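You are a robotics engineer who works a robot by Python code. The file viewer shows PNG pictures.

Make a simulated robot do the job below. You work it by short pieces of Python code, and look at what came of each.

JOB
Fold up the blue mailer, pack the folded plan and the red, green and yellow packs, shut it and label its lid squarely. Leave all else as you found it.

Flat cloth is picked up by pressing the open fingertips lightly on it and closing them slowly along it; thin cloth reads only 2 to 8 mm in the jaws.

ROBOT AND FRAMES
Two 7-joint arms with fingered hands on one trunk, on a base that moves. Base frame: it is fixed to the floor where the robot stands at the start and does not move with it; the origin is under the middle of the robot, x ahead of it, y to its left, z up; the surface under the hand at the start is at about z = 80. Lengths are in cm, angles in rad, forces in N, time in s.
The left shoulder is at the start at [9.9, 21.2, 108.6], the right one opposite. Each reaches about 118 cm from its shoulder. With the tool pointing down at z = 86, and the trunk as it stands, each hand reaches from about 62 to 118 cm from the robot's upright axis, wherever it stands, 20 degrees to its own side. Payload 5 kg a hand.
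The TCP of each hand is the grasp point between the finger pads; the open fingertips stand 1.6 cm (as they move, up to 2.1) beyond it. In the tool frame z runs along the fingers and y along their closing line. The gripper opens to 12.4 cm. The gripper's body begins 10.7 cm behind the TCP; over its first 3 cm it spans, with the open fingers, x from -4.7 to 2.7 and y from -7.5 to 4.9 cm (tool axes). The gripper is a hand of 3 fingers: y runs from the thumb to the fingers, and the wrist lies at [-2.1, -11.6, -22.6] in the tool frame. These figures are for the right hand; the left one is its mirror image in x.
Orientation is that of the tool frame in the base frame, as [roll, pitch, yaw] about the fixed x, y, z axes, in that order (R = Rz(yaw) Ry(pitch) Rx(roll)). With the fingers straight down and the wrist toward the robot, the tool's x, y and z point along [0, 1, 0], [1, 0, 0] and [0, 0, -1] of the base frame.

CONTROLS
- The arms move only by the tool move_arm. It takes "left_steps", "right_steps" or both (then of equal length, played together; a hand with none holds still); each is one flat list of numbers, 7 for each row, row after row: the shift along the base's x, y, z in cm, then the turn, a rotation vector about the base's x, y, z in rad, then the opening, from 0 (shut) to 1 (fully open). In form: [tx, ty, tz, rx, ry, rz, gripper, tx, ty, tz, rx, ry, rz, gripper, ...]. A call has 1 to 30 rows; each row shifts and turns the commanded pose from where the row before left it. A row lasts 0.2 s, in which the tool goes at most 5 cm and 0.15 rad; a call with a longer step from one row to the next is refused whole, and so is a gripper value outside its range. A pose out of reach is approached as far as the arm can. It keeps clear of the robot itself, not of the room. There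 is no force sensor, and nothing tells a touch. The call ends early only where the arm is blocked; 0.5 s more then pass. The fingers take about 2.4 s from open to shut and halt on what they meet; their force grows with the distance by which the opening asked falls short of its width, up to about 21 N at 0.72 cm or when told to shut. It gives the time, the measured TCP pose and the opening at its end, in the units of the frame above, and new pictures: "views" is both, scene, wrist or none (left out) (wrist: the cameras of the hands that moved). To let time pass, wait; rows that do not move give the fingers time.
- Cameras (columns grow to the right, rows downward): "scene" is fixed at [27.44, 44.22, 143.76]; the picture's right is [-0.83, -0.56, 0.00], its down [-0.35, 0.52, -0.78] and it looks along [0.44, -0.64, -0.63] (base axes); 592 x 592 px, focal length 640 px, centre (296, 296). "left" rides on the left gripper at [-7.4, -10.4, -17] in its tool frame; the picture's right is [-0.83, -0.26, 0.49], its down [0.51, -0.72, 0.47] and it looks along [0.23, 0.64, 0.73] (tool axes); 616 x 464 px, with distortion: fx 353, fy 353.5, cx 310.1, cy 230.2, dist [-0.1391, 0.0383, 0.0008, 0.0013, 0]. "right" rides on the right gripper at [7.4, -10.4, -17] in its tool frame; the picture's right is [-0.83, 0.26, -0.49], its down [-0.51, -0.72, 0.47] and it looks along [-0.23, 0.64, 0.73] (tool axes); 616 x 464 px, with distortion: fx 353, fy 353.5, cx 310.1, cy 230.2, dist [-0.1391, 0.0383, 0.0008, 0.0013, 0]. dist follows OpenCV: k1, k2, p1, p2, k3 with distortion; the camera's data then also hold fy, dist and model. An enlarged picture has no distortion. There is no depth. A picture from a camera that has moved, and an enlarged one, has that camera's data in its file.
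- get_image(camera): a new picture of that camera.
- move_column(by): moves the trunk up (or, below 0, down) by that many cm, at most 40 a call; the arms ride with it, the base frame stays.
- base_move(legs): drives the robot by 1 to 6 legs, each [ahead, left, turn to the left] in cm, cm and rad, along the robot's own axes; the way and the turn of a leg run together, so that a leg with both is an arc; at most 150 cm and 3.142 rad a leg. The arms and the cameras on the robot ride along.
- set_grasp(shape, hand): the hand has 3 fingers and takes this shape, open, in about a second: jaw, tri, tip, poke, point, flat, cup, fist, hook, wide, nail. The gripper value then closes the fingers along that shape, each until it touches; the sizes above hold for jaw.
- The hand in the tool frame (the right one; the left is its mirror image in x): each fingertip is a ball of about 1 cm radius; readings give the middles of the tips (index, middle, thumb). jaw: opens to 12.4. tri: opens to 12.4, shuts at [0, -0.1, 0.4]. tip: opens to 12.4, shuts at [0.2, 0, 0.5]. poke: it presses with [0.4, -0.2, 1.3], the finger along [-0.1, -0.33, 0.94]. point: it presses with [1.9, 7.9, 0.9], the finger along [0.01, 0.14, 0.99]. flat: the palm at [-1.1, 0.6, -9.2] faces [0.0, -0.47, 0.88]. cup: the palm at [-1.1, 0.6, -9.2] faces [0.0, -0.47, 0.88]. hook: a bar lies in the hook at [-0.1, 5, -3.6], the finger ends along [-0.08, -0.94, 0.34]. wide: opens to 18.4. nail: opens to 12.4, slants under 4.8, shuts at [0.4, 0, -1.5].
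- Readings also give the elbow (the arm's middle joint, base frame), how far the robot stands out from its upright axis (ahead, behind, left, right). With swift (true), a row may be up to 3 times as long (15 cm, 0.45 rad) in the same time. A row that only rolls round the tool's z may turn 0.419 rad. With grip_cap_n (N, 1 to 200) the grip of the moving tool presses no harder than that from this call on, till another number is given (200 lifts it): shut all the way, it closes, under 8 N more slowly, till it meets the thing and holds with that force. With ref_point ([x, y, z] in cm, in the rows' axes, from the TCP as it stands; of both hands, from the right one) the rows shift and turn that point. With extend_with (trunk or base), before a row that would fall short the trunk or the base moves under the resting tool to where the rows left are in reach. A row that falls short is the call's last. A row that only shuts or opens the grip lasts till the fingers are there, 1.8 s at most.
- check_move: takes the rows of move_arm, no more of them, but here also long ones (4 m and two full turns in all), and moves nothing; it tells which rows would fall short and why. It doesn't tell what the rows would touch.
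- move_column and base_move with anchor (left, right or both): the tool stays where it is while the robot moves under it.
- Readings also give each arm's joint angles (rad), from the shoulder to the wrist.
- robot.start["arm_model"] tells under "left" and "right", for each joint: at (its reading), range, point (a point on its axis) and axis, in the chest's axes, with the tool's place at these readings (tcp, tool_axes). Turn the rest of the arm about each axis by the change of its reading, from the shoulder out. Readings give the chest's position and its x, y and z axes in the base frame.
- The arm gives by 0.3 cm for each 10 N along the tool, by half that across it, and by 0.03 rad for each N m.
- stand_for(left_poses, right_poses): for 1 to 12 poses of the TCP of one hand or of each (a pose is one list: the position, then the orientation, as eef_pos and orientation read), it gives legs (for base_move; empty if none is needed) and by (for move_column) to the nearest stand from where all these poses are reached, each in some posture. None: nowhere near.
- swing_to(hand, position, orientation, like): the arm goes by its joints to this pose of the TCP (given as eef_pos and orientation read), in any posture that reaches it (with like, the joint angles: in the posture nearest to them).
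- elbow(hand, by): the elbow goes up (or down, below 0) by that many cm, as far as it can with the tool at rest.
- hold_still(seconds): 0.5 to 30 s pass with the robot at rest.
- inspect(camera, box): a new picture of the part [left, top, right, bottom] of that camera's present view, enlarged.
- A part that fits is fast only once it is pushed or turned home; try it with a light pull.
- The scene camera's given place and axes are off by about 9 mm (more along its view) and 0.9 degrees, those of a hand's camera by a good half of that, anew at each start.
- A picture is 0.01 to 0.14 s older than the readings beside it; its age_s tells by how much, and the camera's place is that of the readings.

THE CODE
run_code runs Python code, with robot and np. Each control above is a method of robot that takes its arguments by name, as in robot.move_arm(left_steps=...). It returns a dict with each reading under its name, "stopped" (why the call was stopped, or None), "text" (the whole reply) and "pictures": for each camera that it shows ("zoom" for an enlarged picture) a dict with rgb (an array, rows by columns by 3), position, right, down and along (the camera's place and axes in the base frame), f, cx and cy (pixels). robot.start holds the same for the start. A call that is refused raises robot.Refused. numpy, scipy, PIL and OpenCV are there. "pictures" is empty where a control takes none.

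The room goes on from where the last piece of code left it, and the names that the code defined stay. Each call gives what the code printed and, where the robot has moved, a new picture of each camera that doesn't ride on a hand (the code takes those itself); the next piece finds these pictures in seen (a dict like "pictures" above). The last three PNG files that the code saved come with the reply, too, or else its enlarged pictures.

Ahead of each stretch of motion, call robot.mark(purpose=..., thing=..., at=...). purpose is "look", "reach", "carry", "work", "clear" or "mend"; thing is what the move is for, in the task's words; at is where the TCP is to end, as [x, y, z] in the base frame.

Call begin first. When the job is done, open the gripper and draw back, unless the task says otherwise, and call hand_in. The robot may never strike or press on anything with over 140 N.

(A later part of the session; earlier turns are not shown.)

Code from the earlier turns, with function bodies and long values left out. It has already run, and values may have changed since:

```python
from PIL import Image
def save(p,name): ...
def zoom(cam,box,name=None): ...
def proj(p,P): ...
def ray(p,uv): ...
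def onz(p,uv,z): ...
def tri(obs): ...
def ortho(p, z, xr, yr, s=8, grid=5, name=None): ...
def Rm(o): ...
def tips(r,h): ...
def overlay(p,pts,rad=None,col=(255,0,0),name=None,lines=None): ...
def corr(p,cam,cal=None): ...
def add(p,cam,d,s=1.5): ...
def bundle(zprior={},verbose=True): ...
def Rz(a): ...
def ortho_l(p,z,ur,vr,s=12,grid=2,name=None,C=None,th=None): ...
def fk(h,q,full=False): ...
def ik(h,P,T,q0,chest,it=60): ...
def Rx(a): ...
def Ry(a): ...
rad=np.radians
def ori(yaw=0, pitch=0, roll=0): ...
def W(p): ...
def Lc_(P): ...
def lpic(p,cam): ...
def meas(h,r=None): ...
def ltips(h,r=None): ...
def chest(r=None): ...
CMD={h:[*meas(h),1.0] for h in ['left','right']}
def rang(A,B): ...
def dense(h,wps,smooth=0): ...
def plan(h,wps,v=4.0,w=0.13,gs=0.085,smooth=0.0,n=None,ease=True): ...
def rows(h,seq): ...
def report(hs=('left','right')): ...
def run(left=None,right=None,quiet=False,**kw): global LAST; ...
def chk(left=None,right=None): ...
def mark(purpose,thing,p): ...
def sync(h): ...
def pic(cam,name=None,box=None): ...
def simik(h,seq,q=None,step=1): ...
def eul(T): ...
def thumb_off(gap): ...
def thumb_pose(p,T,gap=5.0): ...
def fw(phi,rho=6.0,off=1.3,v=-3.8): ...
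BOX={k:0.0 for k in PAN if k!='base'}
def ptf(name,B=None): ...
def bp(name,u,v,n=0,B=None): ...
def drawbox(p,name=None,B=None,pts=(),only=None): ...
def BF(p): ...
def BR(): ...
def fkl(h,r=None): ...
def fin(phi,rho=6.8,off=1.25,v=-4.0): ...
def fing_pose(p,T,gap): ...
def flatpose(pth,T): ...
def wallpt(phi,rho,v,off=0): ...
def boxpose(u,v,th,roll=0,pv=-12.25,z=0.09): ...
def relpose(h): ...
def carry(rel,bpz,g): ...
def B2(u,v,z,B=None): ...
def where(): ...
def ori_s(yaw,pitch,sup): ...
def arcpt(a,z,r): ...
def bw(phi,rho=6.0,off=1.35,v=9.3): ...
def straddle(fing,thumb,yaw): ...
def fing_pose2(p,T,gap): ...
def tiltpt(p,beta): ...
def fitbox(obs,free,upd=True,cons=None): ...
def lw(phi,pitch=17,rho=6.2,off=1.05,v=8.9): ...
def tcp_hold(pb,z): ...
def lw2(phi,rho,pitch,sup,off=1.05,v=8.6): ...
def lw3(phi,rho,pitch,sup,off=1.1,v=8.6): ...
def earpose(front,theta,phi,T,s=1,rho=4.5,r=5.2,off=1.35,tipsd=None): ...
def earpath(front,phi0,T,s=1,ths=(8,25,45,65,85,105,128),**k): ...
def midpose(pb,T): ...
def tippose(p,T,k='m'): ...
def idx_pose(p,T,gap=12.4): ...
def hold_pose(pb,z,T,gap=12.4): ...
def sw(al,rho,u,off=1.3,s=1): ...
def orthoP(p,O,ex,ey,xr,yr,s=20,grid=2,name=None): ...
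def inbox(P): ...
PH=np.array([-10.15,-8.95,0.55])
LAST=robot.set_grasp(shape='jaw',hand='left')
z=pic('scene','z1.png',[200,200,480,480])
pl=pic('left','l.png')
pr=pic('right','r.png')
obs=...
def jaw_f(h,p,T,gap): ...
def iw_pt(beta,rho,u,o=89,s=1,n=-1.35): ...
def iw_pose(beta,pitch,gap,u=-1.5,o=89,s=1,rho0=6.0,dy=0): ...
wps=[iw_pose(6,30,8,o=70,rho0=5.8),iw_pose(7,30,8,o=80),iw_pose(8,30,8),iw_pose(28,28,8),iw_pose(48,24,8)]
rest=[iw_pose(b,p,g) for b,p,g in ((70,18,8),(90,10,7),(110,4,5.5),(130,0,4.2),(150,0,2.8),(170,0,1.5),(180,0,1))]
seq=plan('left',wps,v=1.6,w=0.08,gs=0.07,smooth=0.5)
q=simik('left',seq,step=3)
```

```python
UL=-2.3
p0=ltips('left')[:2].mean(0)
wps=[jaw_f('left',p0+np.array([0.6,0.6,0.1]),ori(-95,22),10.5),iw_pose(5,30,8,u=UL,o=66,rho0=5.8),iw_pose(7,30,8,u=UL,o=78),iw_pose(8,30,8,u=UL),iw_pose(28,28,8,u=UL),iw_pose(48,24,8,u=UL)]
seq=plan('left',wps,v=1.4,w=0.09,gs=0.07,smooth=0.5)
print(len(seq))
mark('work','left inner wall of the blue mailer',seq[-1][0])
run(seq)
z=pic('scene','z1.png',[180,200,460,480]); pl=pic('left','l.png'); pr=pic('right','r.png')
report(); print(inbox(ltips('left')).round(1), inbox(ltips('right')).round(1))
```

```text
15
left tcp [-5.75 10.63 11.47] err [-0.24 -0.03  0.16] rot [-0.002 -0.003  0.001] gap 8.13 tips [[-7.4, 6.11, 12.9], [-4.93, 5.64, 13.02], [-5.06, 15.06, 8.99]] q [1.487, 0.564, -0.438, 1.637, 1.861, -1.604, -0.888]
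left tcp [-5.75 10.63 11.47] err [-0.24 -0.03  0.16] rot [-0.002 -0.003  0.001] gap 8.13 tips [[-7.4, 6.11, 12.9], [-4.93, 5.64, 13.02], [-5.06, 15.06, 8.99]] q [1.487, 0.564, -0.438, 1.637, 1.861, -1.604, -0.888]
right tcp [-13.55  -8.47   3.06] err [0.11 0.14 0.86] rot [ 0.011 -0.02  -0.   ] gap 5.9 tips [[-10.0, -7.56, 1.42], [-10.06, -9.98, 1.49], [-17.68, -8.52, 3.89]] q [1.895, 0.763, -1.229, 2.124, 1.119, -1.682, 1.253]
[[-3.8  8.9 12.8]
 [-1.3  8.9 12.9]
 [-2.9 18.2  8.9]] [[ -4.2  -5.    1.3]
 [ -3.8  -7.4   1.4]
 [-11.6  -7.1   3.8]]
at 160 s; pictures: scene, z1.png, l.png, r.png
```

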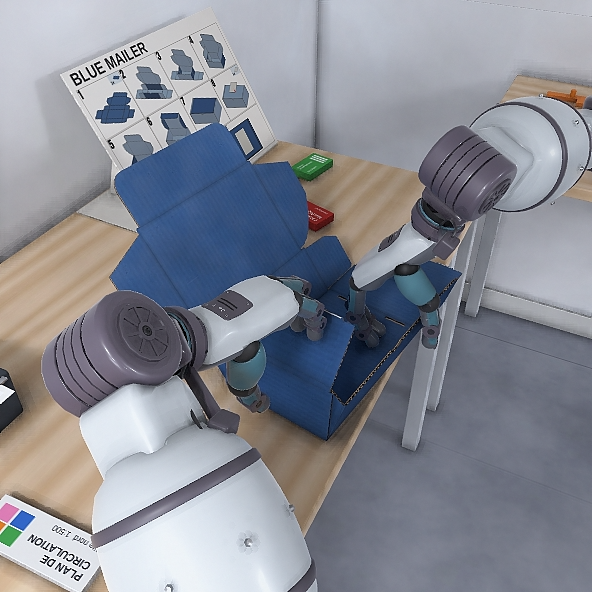

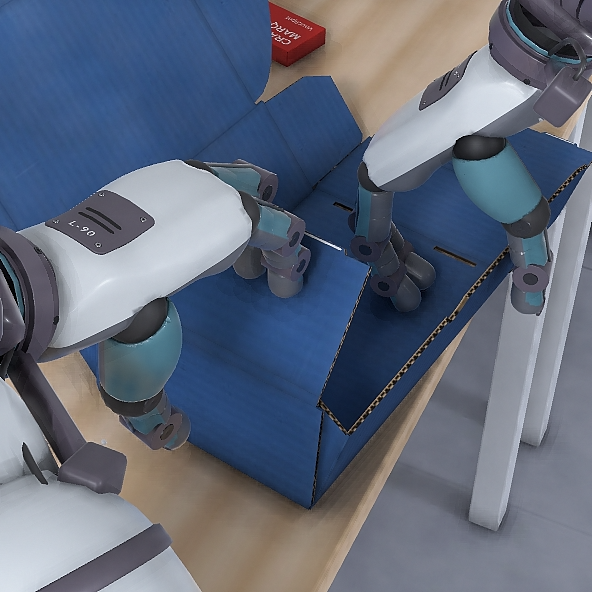

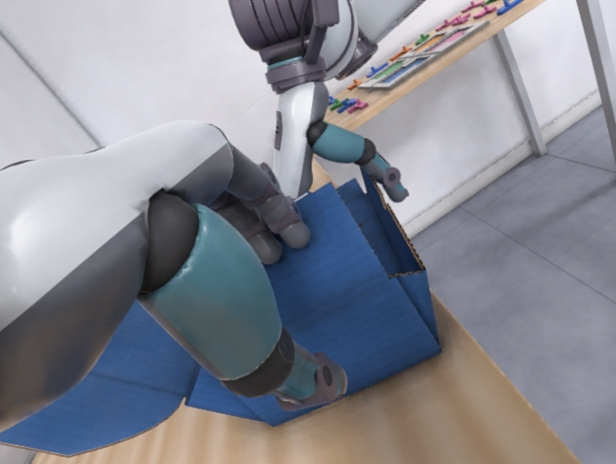

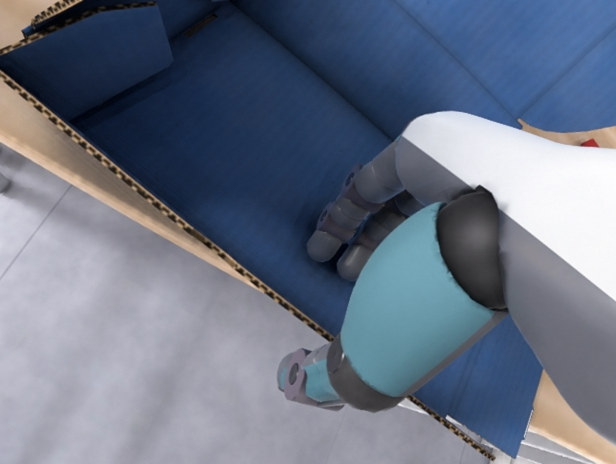

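```python
BOX['iL']=20;BOX['sL']=20;BOX['oL']=95;BOX['eFL']=100
obs=[(z,'oL',-8.08,12.25,0,(311,507)),(z,'iL',-7.35,28.52,0,(370,265)),(z,'oL',-8.08,20.1,0,(319,404)),
(z,'F',-15.73,12.1,0,(348,434)),(z,'base',8,-12.25,0,(313,188)),(z,'B',15.9,-12.1,0,(265,103)),
(pr,'base',8,12.0,0,(232,2)),(pl,'oL',-8.08,12.25,0,(441,351)),(pl,'F',-15.73,12.1,0,(424,269)),(pl,'oL',8.08,12.25,0,(274,426)),(pl,'B',15.9,12.1,0,(185,404)),(pl,'iL',-7.35,28.52,0,(331,182)),(pl,'oL',-8.08,20.1,0,(393,276)),
(pr,'eFL',-8.7,19.6,0,(172,66)),(pr,'eFL',-13.95,19.6,0,(155,4))]
fitbox(obs,['u','v','th','F','B','oL','sL','iL','eFL'],cons=lambda B:[(B['sL']-B['iL'])*0.1])
drawbox(pr,'r.png');drawbox(pl,'l.png');drawbox(z,'z1.png')
```

```text
{'u': -4.98, 'v': -3.29, 'th': -9.0, 'F': 73.84, 'B': 54.52, 'oL': 94.63, 'sL': 15.42, 'iL': 20.86, 'eFL': 107.17} res [[1, -1], [1, -1], [5, 5], [-1, 2], [0, 0], [-1, -5], [0, -2], [1, -1], [3, 3], [-1, -1], [0, 0], [0, -1], [4, 1], [4, -9], [5, 0]]
at 160 s; pictures: r.png, l.png, z1.png
```

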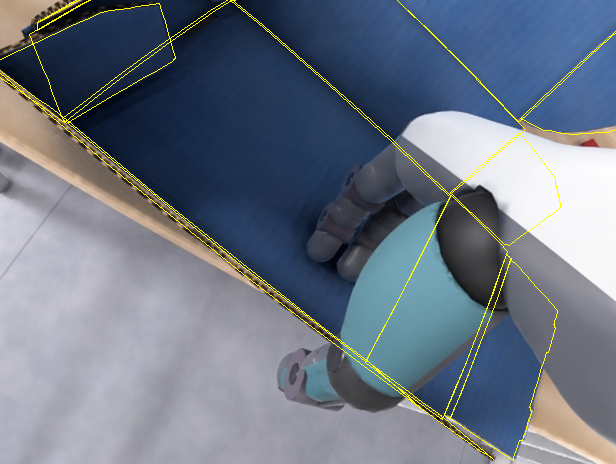

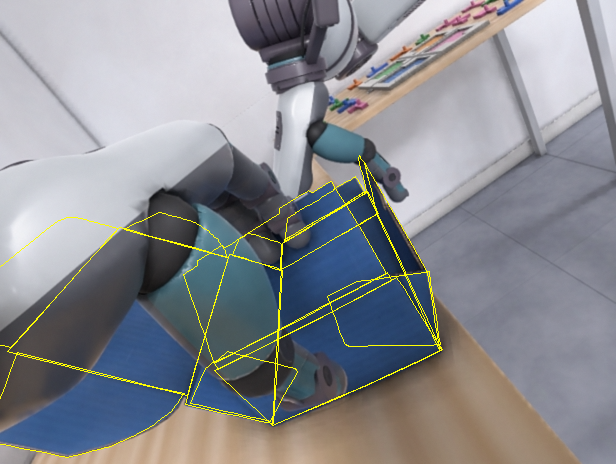

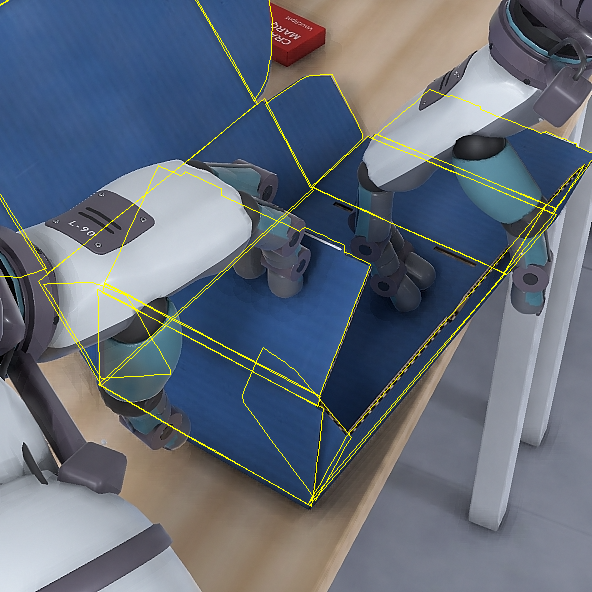

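```python
wps=[iw_pose(62,21,8,u=UL,o=88,rho0=5.65),iw_pose(80,14,7.5,u=UL,o=87,rho0=5.65)]
seq=plan('left',wps,v=0.8,w=0.06,gs=0.05,smooth=0.3)
print(len(seq))
mark('work','left inner wall of the blue mailer',seq[-1][0])
run(seq)
z=pic('scene','z1.png',[180,200,460,480]); pl=pic('left','l.png'); pr=pic('right','r.png')
report(); print(inbox(ltips('left')).round(1), inbox(ltips('right')).round(1))
```

```text
5
left tcp [-5.88  9.73 10.05] err [-0.28  0.01  0.25] rot [-0.005  0.005 -0.001] gap 7.3 tips [[-7.61, 5.42, 10.74], [-5.02, 4.83, 10.86], [-5.18, 14.1, 8.47]] q [1.548, 0.569, -0.539, 1.665, 1.759, -1.634, -0.834]
left tcp [-5.88  9.73 10.05] err [-0.28  0.01  0.25] rot [-0.005  0.005 -0.001] gap 7.3 tips [[-7.61, 5.42, 10.74], [-5.02, 4.83, 10.86], [-5.18, 14.1, 8.47]] q [1.548, 0.569, -0.539, 1.665, 1.759, -1.634, -0.834]
right tcp [-13.52  -8.42   3.06] err [0.14 0.19 0.86] rot [ 0.011 -0.022  0.002] gap 5.85 tips [[-9.99, -7.56, 1.45], [-10.02, -9.93, 1.5], [-17.45, -8.46, 3.93]] q [1.894, 0.763, -1.229, 2.122, 1.117, -1.681, 1.251]
[[-4.   8.2 10.7]
 [-1.3  8.  10.8]
 [-2.9 17.1  8.4]] [[ -4.3  -5.    1.4]
 [ -3.9  -7.3   1.4]
 [-11.5  -7.1   3.8]]
at 162 s; pictures: scene, z1.png, l.png, r.png
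```

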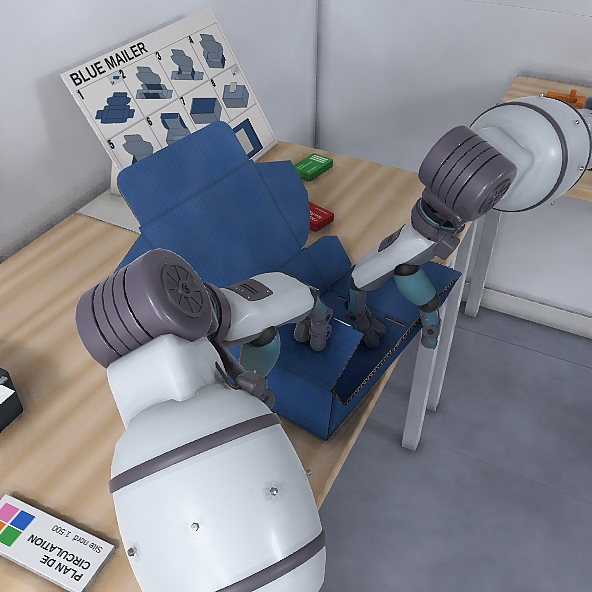

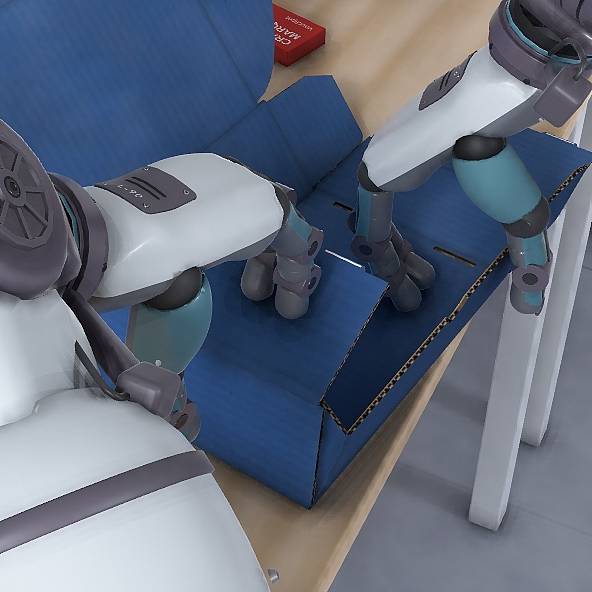

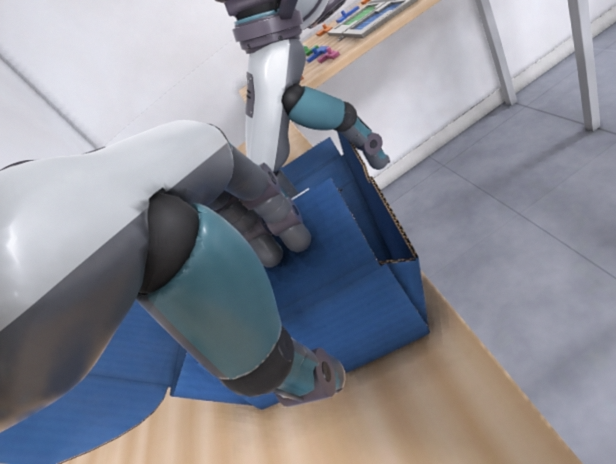

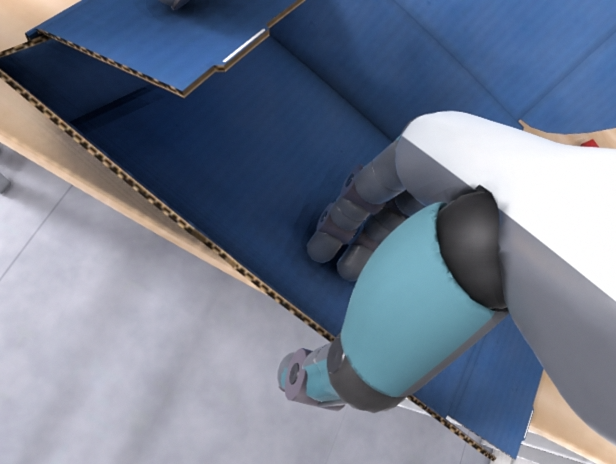

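```python
BOX['iL']=30;BOX['sL']=30
obs=[(z,'oL',-8.08,12.25,0,(311,507)),(z,'iL',-7.35,28.52,0,(389,285)),(z,'oL',-8.08,20.1,0,(321,403)),
(z,'F',-15.73,12.1,0,(348,434)),(z,'base',8,-12.25,0,(313,188)),(z,'B',15.9,-12.1,0,(269,101)),(z,'eBR',14.0,-19.6,0,(303,75)),
(pl,'oL',-8.08,12.25,0,(429,333)),(pl,'F',-15.73,12.1,0,(417,259)),(pl,'oL',8.08,12.25,0,(262,409)),(pl,'B',15.9,12.1,0,(170,396)),(pl,'iL',-7.35,28.52,0,(330,179)),(pl,'oL',-8.08,20.1,0,(385,264)),
(pr,'iL',-7.35,28.52,0,(184,95)),(pr,'iL',-7.65,20.75,0,(38,32))]
fitbox(obs,['u','v','th','F','B','oL','sL','iL'],cons=lambda B:[(B['sL']-B['iL'])*0.05])
drawbox(pr,'r.png');drawbox(pl,'l.png')
zr=pic('right','z2.png',[0,0,300,226])
```

```text
{'u': -5.0, 'v': -3.22, 'th': -8.71, 'F': 74.82, 'B': 55.01, 'oL': 94.18, 'sL': 39.31, 'iL': 24.55} res [[2, 0], [-1, -1], [3, 7], [-2, 2], [-1, 0], [-6, -2], [28, -1], [1, -4], [1, 1], [-1, -2], [0, 0], [2, -1], [3, 1], [2, 0], [2, -3]]
at 162 s; pictures: r.png, l.png, z2.png
```

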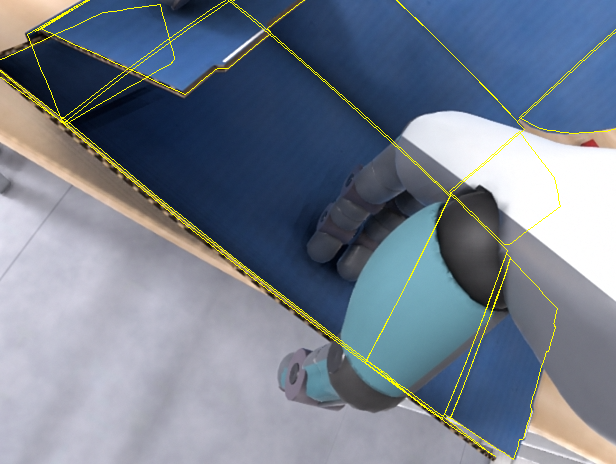

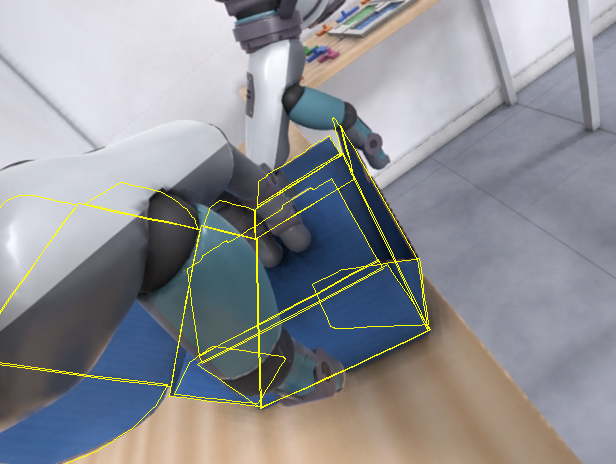

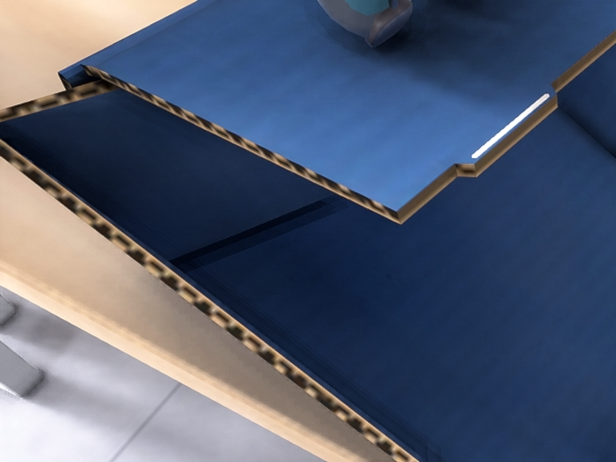

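```python
def iw2(beta,rho,pitch,gap,o,u=None,s=1,n=-1.25):
    T=ori(-90*s+BOX['th'],pitch)
    return jaw_f('left' if s>0 else 'right',iw_pt(beta,rho,UL if u is None else u,o,s,n),T,gap)
wps=[iw2(78,3.75,12,7.3,94),iw2(92,3.8,9,6.8,93),iw2(102,3.9,6,6.2,92)]
seq=plan('left',wps,v=0.5,w=0.06,gs=0.05,smooth=0.3)
sr=plan('right',[fing_pose2(PH+np.array([0,0,0.05]),ori(0.2,-25.5),5.8)],n=len(seq))
print(len(seq))
mark('work','left inner wall of the blue mailer',seq[-1][0])
run(seq,sr)
z=pic('scene','z1.png',[180,200,460,480]); pl=pic('left','l.png'); pr=pic('right','r.png')
report(); print(inbox(ltips('left')).round(1), inbox(ltips('right')).round(1))
```

```text
6
left tcp [-6.14  8.32  9.09] err [-0.26 -0.21  0.76] rot [-0.021 -0.001  0.   ] gap 6.3 tips [[-7.49, 4.28, 9.17], [-5.23, 3.96, 9.13], [-5.55, 12.43, 8.09]] q [1.587, 0.557, -0.607, 1.698, 1.667, -1.653, -0.782]
right tcp [-13.34  -8.48   3.32] err [0.09 0.14 0.65] rot [ 0.007 -0.035  0.001] gap 6.04 tips [[-9.82, -7.51, 1.14], [-10.03, -9.99, 1.39], [-17.18, -8.52, 4.54]] q [1.904, 0.733, -1.215, 2.046, 1.218, -1.721, 1.21]
left tcp [-6.14  8.32  9.09] err [-0.26 -0.21  0.76] rot [-0.021 -0.001  0.   ] gap 6.3 tips [[-7.49, 4.28, 9.17], [-5.23, 3.96, 9.13], [-5.55, 12.43, 8.09]] q [1.587, 0.557, -0.607, 1.698, 1.667, -1.653, -0.782]
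right tcp [-13.34  -8.48   3.32] err [0.09 0.14 0.65] rot [ 0.007 -0.035  0.001] gap 6.04 tips [[-9.82, -7.51, 1.14], [-10.03, -9.99, 1.39], [-17.18, -8.52, 4.54]] q [1.904, 0.733, -1.215, 2.046, 1.218, -1.721, 1.21]
[[-3.6  7.   9.1]
 [-1.3  7.1  9. ]
 [-2.9 15.4  8. ]] [[ -4.1  -5.    1.1]
 [ -4.   -7.5   1.3]
 [-11.2  -7.1   4.4]]
at 164 s; pictures: scene, z1.png, l.png, r.png
```

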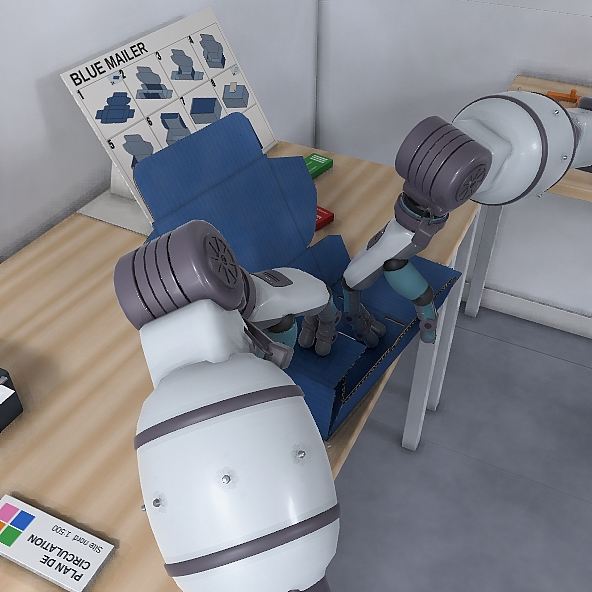

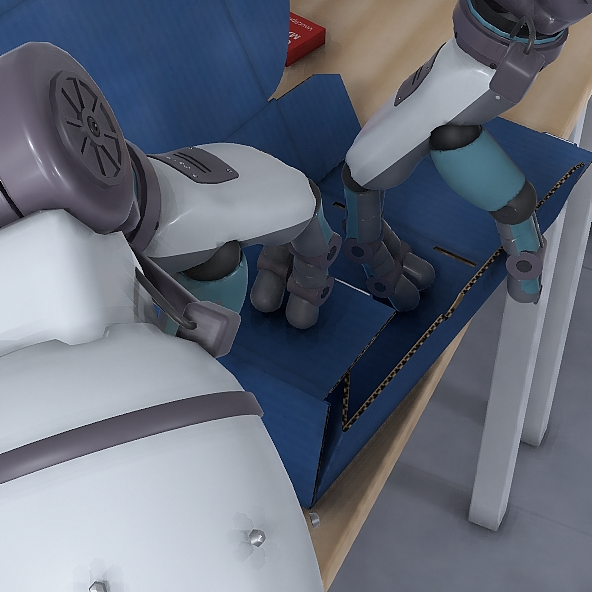

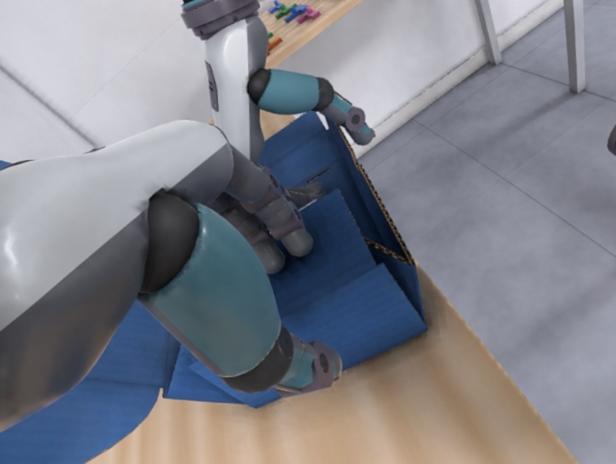

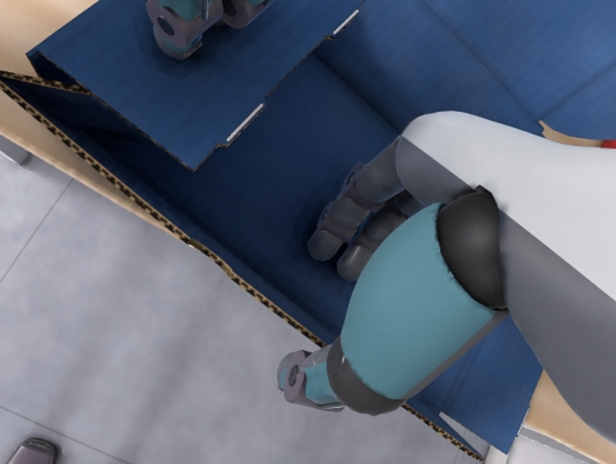

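```python
BOX['iL']=45;BOX['sL']=45;BOX['eFL']=125
zl=pic('left','z2.png',[280,150,460,360]); zr=pic('right','z3.png',[0,0,300,226]); zs=pic('scene','z1.png',[290,300,410,450])
```

```text
at 164 s; pictures: z2.png, z3.png, z1.png
```

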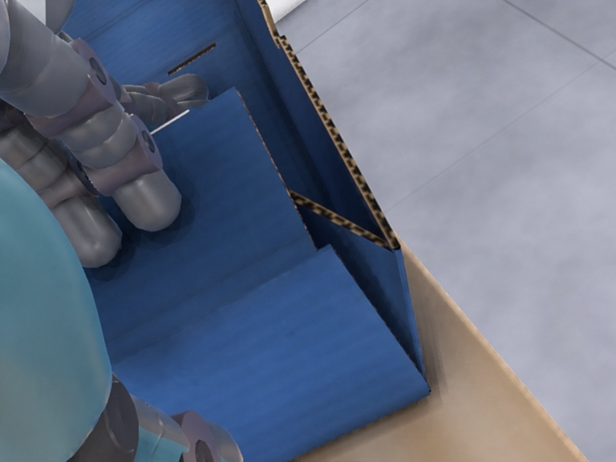

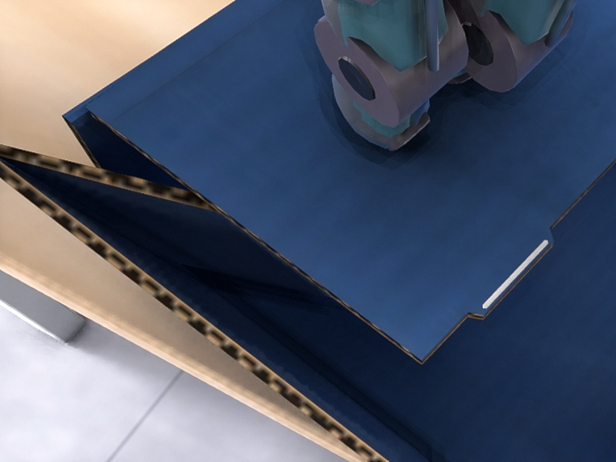

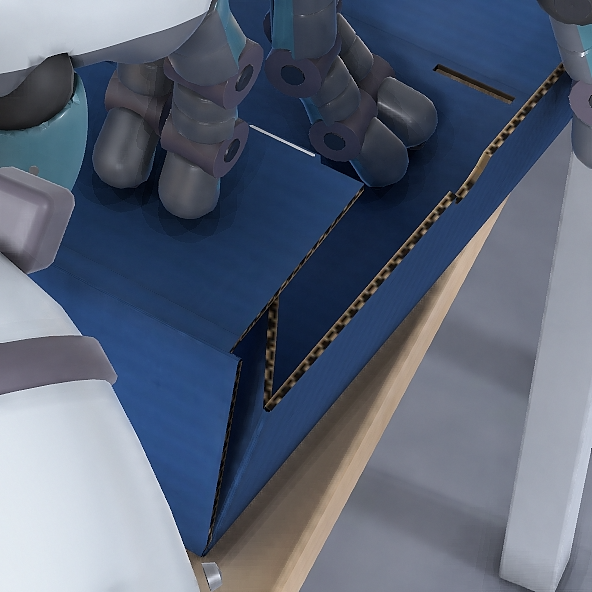

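```python
obs=[(zs,'oL',-8.08,12.25,0,(205,555)),(zs,'iL',-7.35,28.52,0,(363,186)),(zs,'oL',-8.08,20.1,-0.3,(240,360)),(zs,'iL',-7.65,20.75,-0.3,(230,350)),
(zs,'F',-15.73,12.1,-0.15,(267,409)),(z,'base',8,-12.25,0,(313,188)),(z,'B',15.9,-12.1,0,(274,99)),
(zl,'oL',-8.08,12.25,-0.2,(430,393)),(zl,'F',-15.73,12.1,-0.15,(396,247)),(pl,'oL',8.08,12.25,0,(256,408)),(pl,'B',15.9,12.1,0,(164,398)),(zl,'iL',-7.35,28.52,-0.3,(236,87)),(zl,'oL',-8.08,20.1,-0.3,(330,244)),
(zr,'iL',-7.35,28.52,-0.15,(421,361)),(zr,'iL',-7.65,20.75,-0.15,(90,112)),(zr,'oL',-8.08,20.1,-0.15,(66,119)),
(zr,'eFL',-15.3,15.0,-0.15,(180,194)),(zl,'eFL',-15.3,15.0,-0.15,(300,200)),(zs,'eFL',-15.3,15.0,-0.15,(273,310))]
fitbox(obs,['u','v','th','F','B','oL','sL','iL','eFL'],cons=lambda B:[(B['sL']-B['iL'])*0.03])
drawbox(zr,'z3.png');drawbox(zl,'z2.png');drawbox(z,'z1.png')
```

```text
{'u': -5.04, 'v': -3.53, 'th': -8.42, 'F': 79.1, 'B': 61.51, 'oL': 96.9, 'sL': 34.37, 'iL': 50.33, 'eFL': 149.94} res [[12, -9], [-1, 3], [-1, 3], [9, -19], [0, -6], [0, -2], [0, -4], [1, -11], [-4, 1], [0, -4], [0, -1], [-3, -1], [6, 7], [2, 0], [2, -5], [0, 2], [-12, 0], [10, 9], [-1, 15]]
at 164 s; pictures: z3.png, z2.png, z1.png
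```

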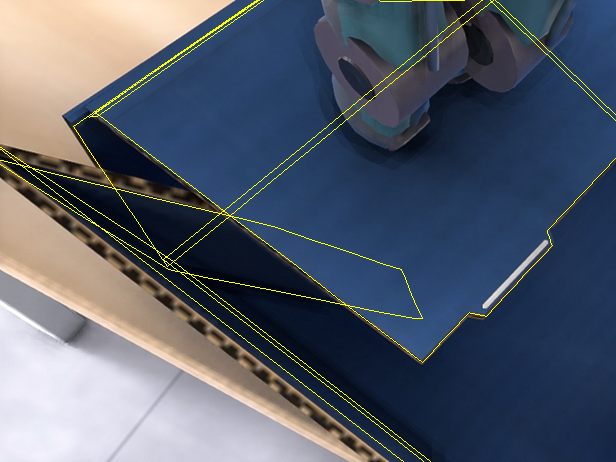

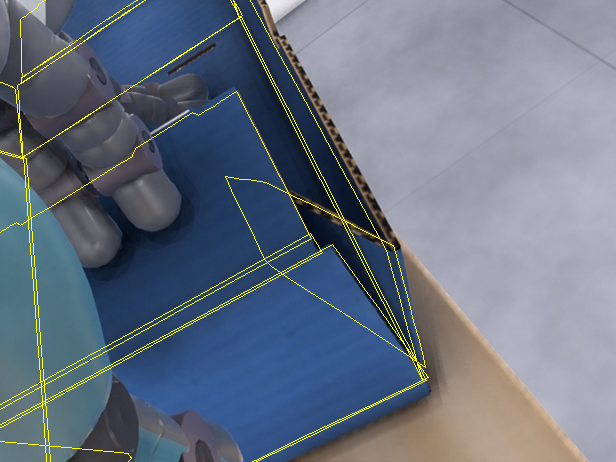

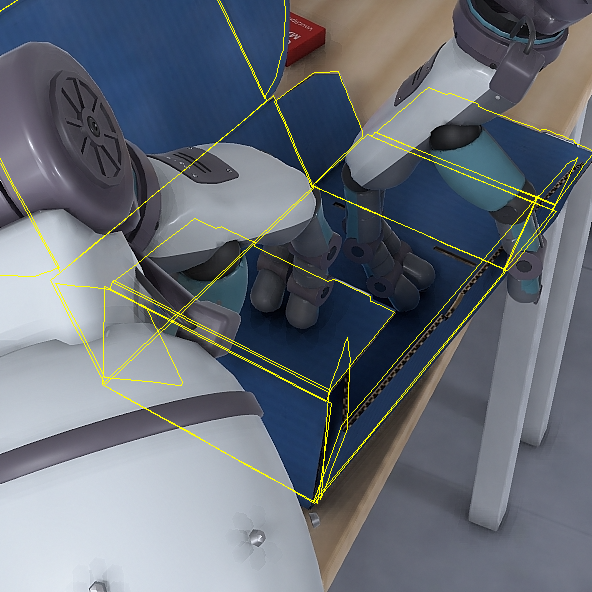

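```python
BOX.update(v=-3.35,th=-8.6,u=-5.0)
wps=[iw2(80,4.0,9,6.2,90),iw2(58,4.3,14,6.2,85)]
seq=plan('left',wps,v=0.7,w=0.06,smooth=0.3)
Tr=ori(0.2,-25.5); PH2=PH+np.array([0.1,0,0.05])
sr=[tuple(CMD['right'])]*(len(seq)-2)+[fing_pose2(PH2,Tr,g) for g in (5.4,5.0,4.6,4.2,3.8)]
print(len(seq),len(sr))
mark('mend','left ears and front wall of the blue mailer',seq[-1][0])
run(seq,sr)
z=pic('scene','z1.png',[180,200,460,480]); pl=pic('left','l.png'); pr=pic('right','r.png')
print(inbox(ltips('left')).round(1), inbox(ltips('right')).round(1))
```

```text
8 11
left tcp [-5.56 10.69 11.25] err [-0.02 -0.13 -0.03] rot [-0.003  0.001  0.002] gap 6.15 tips [[-7.06, 6.79, 11.74], [-4.63, 6.38, 11.79], [-5.01, 14.65, 9.75]] q [1.559, 0.579, -0.524, 1.667, 1.766, -1.646, -0.824]
right tcp [-12.47  -8.64   2.49] err [-0.04 -0.03  0.25] rot [ 0.    -0.004  0.003] gap 3.05 tips [[-10.83, -7.78, 1.39], [-10.69, -10.17, 1.2], [-15.01, -8.72, 3.31]] q [1.899, 0.721, -1.222, 2.005, 1.227, -1.723, 1.183]
[[-3.6  9.7 11.7]
 [-1.1  9.7 11.7]
 [-2.7 17.8  9.7]] [[-5.1 -5.2  1.3]
 [-4.6 -7.6  1.1]
 [-9.1 -6.8  3.2]]
at 167 s; pictures: scene, z1.png, l.png, r.png
```

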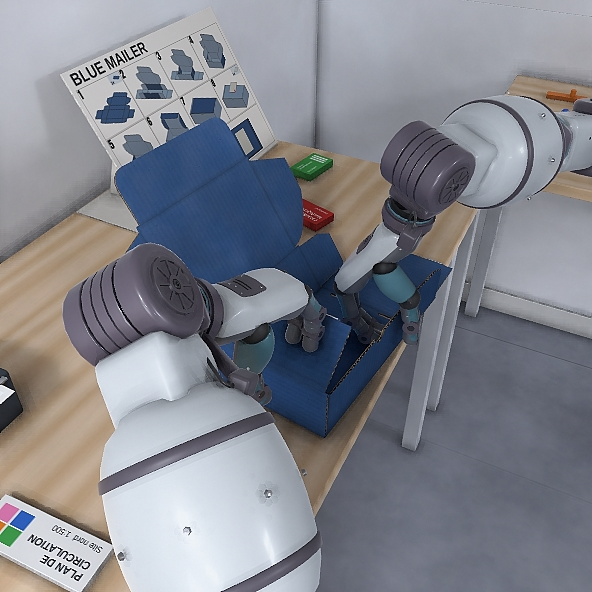

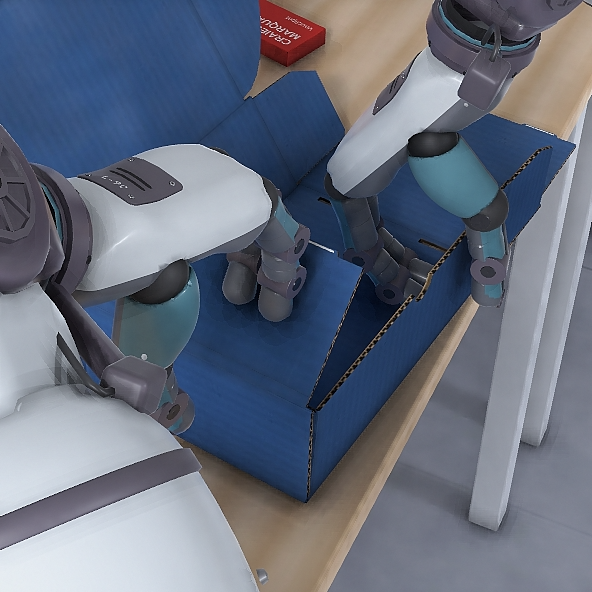

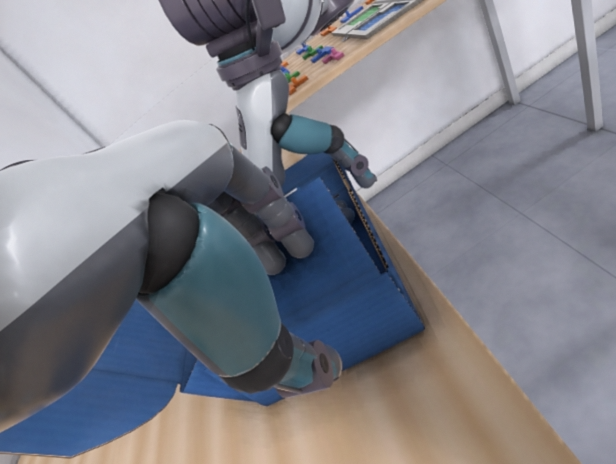

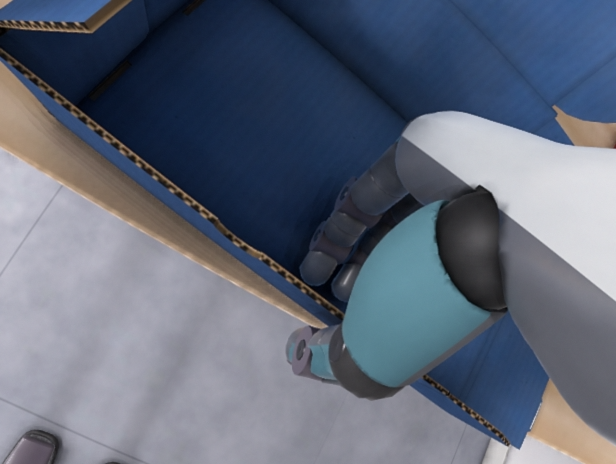

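```python
zl=pic('left','z2.png',[300,160,460,360]); zr=pic('right','z3.png',[0,0,260,196]); zs=pic('scene','z1.png',[290,310,390,450])
LAST.update({k:v for k,v in robot.get_image(camera='scene').items() if k in LAST and k!='pictures'}); report()
BOX.update(sL=28,iL=28,oL=88,eFL=90,F=85)
obs=[(z,'oL',-8.08,12.25,0,(307,502)),(z,'iL',-7.35,28.52,-0.15,(363,267)),(z,'oL',-8.08,20.1,-0.15,(311,411)),
(z,'F',-15.73,12.1,-0.15,(315,411)),(z,'B',15.9,-12.1,0,(250,96)),(z,'eFR',-13.95,-19.6,0,(552,148)),
(pl,'oL',-8.08,12.25,0,(424,329)),(pl,'oL',8.08,12.25,0,(268,405)),(pl,'B',15.9,12.1,0,(180,391)),(pl,'iL',-7.35,28.52,-0.3,(320,178)),
(pr,'iL',-7.35,28.52,-0.15,(91,30)),(pr,'B',15.9,-12.1,0,(556,108))]
fitbox(obs,['u','v','th','F','B','oL','sL','iL'],cons=lambda B:[(B['sL']-B['iL'])*0.1])
print(inbox(ltips('left')).round(1), inbox(ltips('right')).round(1))
```

```text
left tcp [-5.56 10.69 11.25] err [-0.02 -0.13 -0.03] rot [-0.003  0.001  0.002] gap 6.15 tips [[-7.06, 6.79, 11.74], [-4.63, 6.38, 11.79], [-5.01, 14.65, 9.75]] q [1.559, 0.579, -0.524, 1.667, 1.766, -1.646, -0.824]
right tcp [-12.47  -8.64   2.49] err [-0.04 -0.03  0.25] rot [ 0.    -0.004  0.003] gap 3.05 tips [[-10.83, -7.78, 1.39], [-10.69, -10.17, 1.2], [-15.01, -8.72, 3.31]] q [1.899, 0.721, -1.222, 2.005, 1.227, -1.723, 1.183]
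{'u': -4.31, 'v': -3.29, 'th': -7.47, 'F': 88.56, 'B': 54.44, 'oL': 89.79, 'sL': 22.12, 'iL': 28.23} res [[1, 0], [1, 2], [0, 2], [0, 3], [0, 1], [-2, 0], [2, -1], [-3, -1], [-1, 4], [0, -2], [2, -1], [2, 11]]
[[-4.   9.6 11.7]
 [-1.6  9.5 11.7]
 [-3.  17.7  9.7]] [[-5.9 -5.3  1.3]
 [-5.4 -7.6  1.1]
 [-9.9 -6.8  3.2]]
at 167 s; pictures: z2.png, z3.png, z1.png
```

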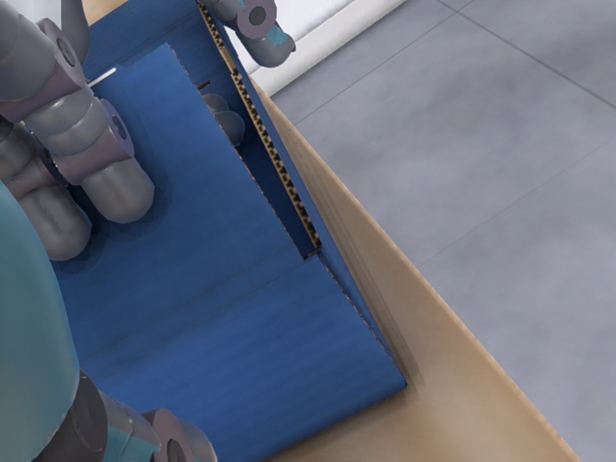

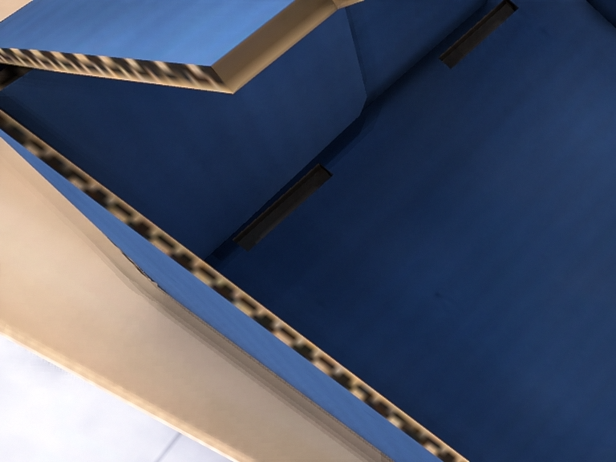

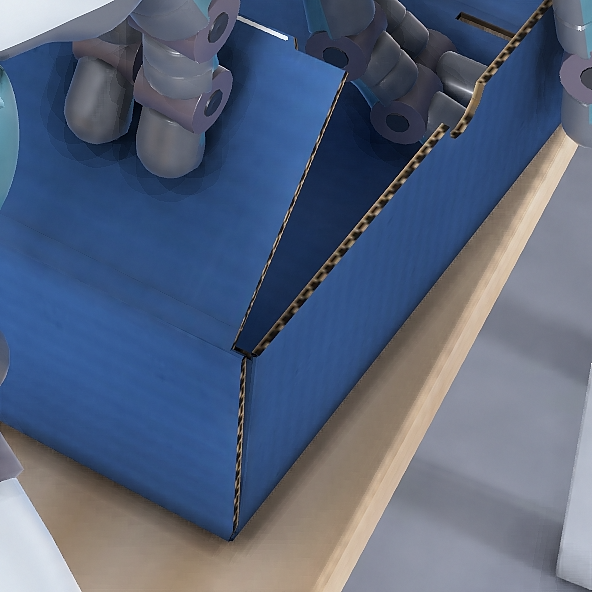

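```python
UL=-2.6
wps=[iw2(56,5.2,16,6.2,90),iw2(72,5.6,14,6.2,90),iw2(92,5.5,10,6.2,89)]
seq=plan('left',wps,v=0.8,w=0.06,smooth=0.3)
r0=(CMD['right'][0]-np.array([0,0,0.25]),CMD['right'][1],CMD['right'][2])
mark('work','left inner wall of the blue mailer',seq[-1][0])
run(seq,[r0])
print(inbox(ltips('left')).round(1), inbox(ltips('right')).round(1))
z=pic('scene','z1.png',[180,200,460,480]); pl=pic('left','l.png'); pr=pic('right','r.png')
```

```text
left tcp [-5.99  7.55 10.11] err [-0.12  0.08  1.12] rot [-0.028 -0.     0.003] gap 6.18 tips [[-7.36, 3.58, 10.54], [-5.0, 3.39, 10.54], [-5.51, 11.58, 8.79]] q [1.566, 0.546, -0.569, 1.696, 1.695, -1.62, -0.771]
right tcp [-12.5   -8.61   2.47] err [-0.07 -0.01  0.48] rot [-0.002 -0.011  0.001] gap 3.07 tips [[-10.77, -7.85, 1.33], [-10.72, -10.15, 1.2], [-15.13, -8.69, 3.27]] q [1.897, 0.721, -1.222, 2.004, 1.222, -1.719, 1.183]
[[-3.9  6.4 10.5]
 [-1.5  6.5 10.4]
 [-3.1 14.6  8.7]] [[ -5.8  -5.4   1.2]
 [ -5.5  -7.6   1.1]
 [-10.   -6.8   3.2]]
at 169 s; pictures: scene, z1.png, l.png, r.png
```

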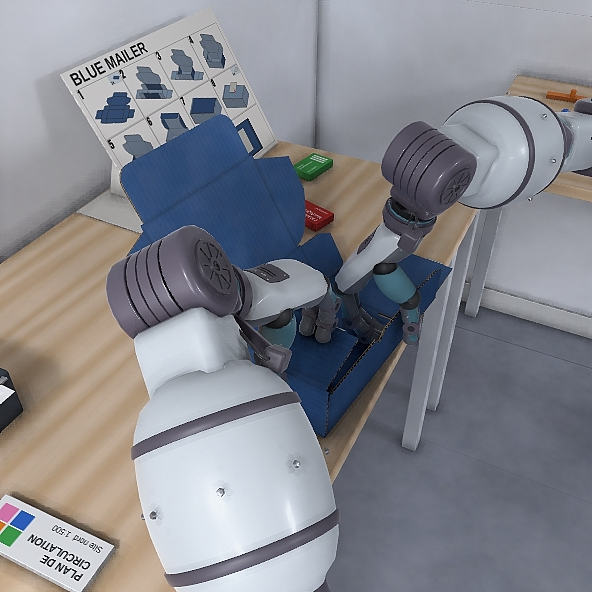

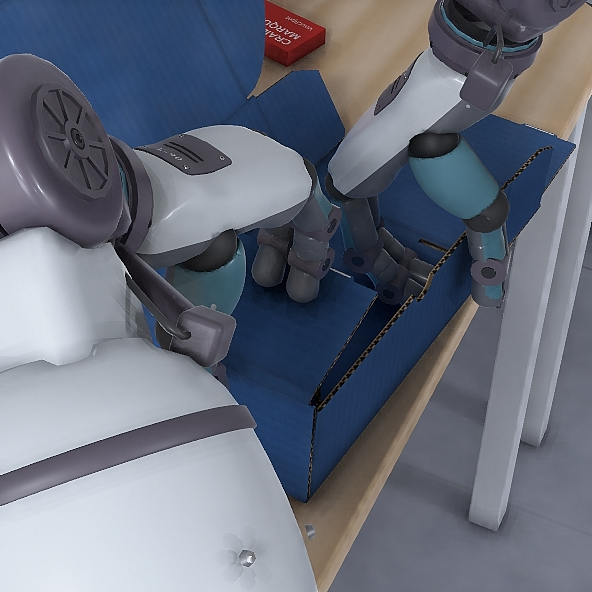

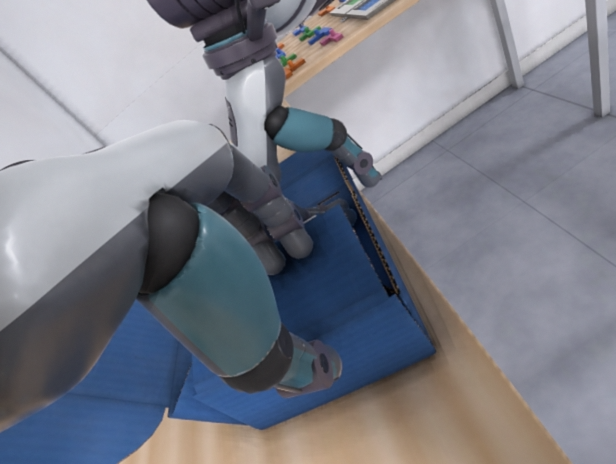

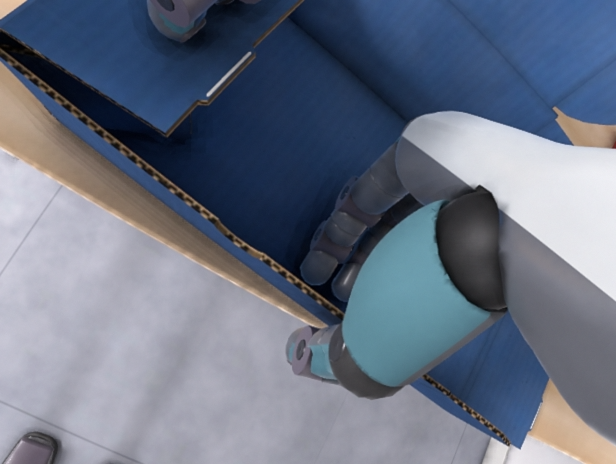

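```python
l0=(CMD['left'][0]+np.array([0,0,0.55]),CMD['left'][1],CMD['left'][2])
PH3=np.array([-10.55,-8.95,0.65])
sr=[fing_pose2(PH3+np.array([0,0,dz]),ori(0.2,p),g) for g,p,dz in ((4.4,-25.5,0),(5.2,-25,0),(6.0,-24,0.05),(6.9,-23,0.1),(7.8,-22,0.2))]
mark('clear','front wall of the blue mailer',sr[-1][0])
run([l0],sr)
print(inbox(ltips('left')).round(1), inbox(ltips('right')).round(1))
z=pic('scene','z1.png',[180,200,460,480]); pl=pic('left','l.png'); pr=pic('right','r.png'); ps=pic('scene')
```

```text
left tcp [-5.92  7.49 10.31] err [-0.05  0.01  0.77] rot [-0.02  -0.002  0.002] gap 6.22 tips [[-7.39, 3.57, 10.57], [-4.92, 3.09, 10.67], [-5.43, 11.53, 9.03]] q [1.573, 0.545, -0.574, 1.696, 1.691, -1.625, -0.766]
right tcp [-14.9   -8.55   3.39] err [-0.02  0.07  0.3 ] rot [ 0.    -0.005 -0.005] gap 6.87 tips [[-10.93, -7.68, 1.24], [-10.87, -10.2, 1.21], [-19.41, -8.65, 4.7]] q [1.894, 0.749, -1.21, 2.107, 1.19, -1.731, 1.251]
[[-3.9  6.4 10.5]
 [-1.4  6.2 10.6]
 [-3.  14.5  8.9]] [[ -6.   -5.2   1.1]
 [ -5.6  -7.7   1.1]
 [-14.3  -7.3   4.6]]
at 171 s; pictures: scene, z1.png, l.png, r.png
```

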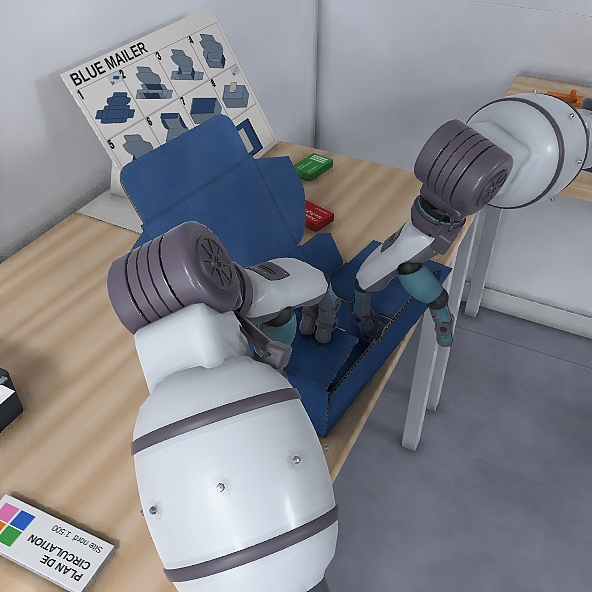

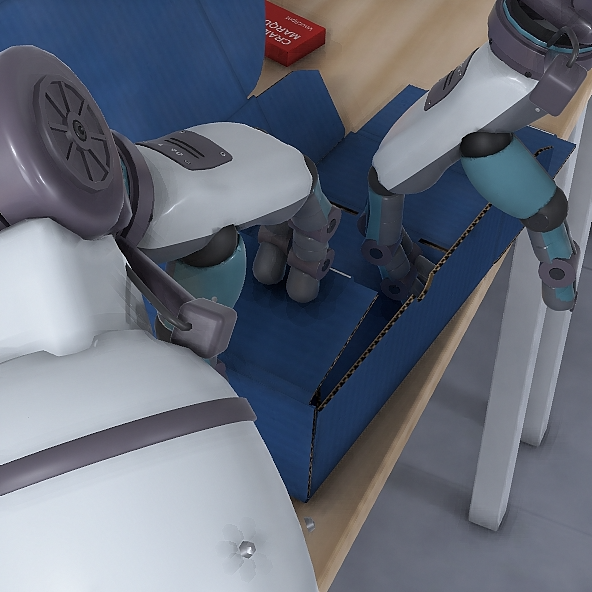

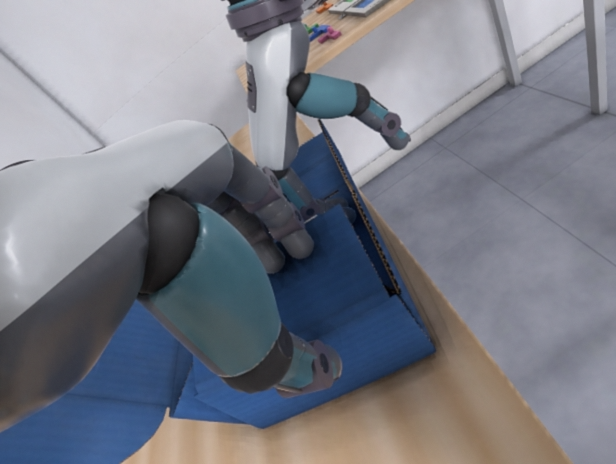

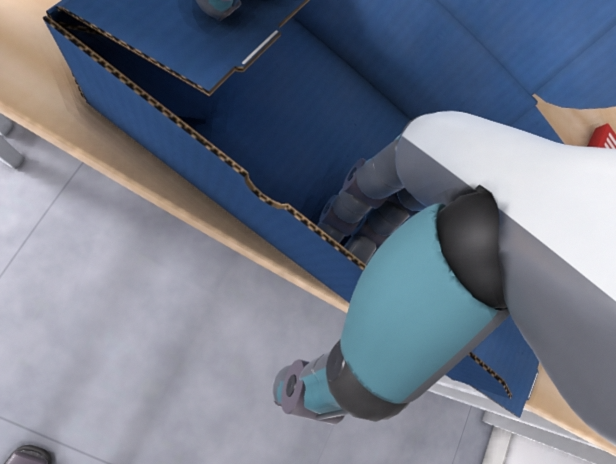

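```python
def bright(p,name,g=0.5):
    a=p['rgb'].astype(float)/255; Image.fromarray((np.clip(a,0,1)**g*255).astype(np.uint8)).save(name)
zr=pic('right',None,[30,0,330,226]); bright(zr,'z3.png',0.45)
zs=pic('scene',None,[300,320,400,440]); bright(zs,'z1.png',0.5)
zl=pic('left',None,[320,190,460,370]); bright(zl,'z2.png',0.6)
```

```text
at 171 s; pictures: z3.png, z1.png, z2.png
```

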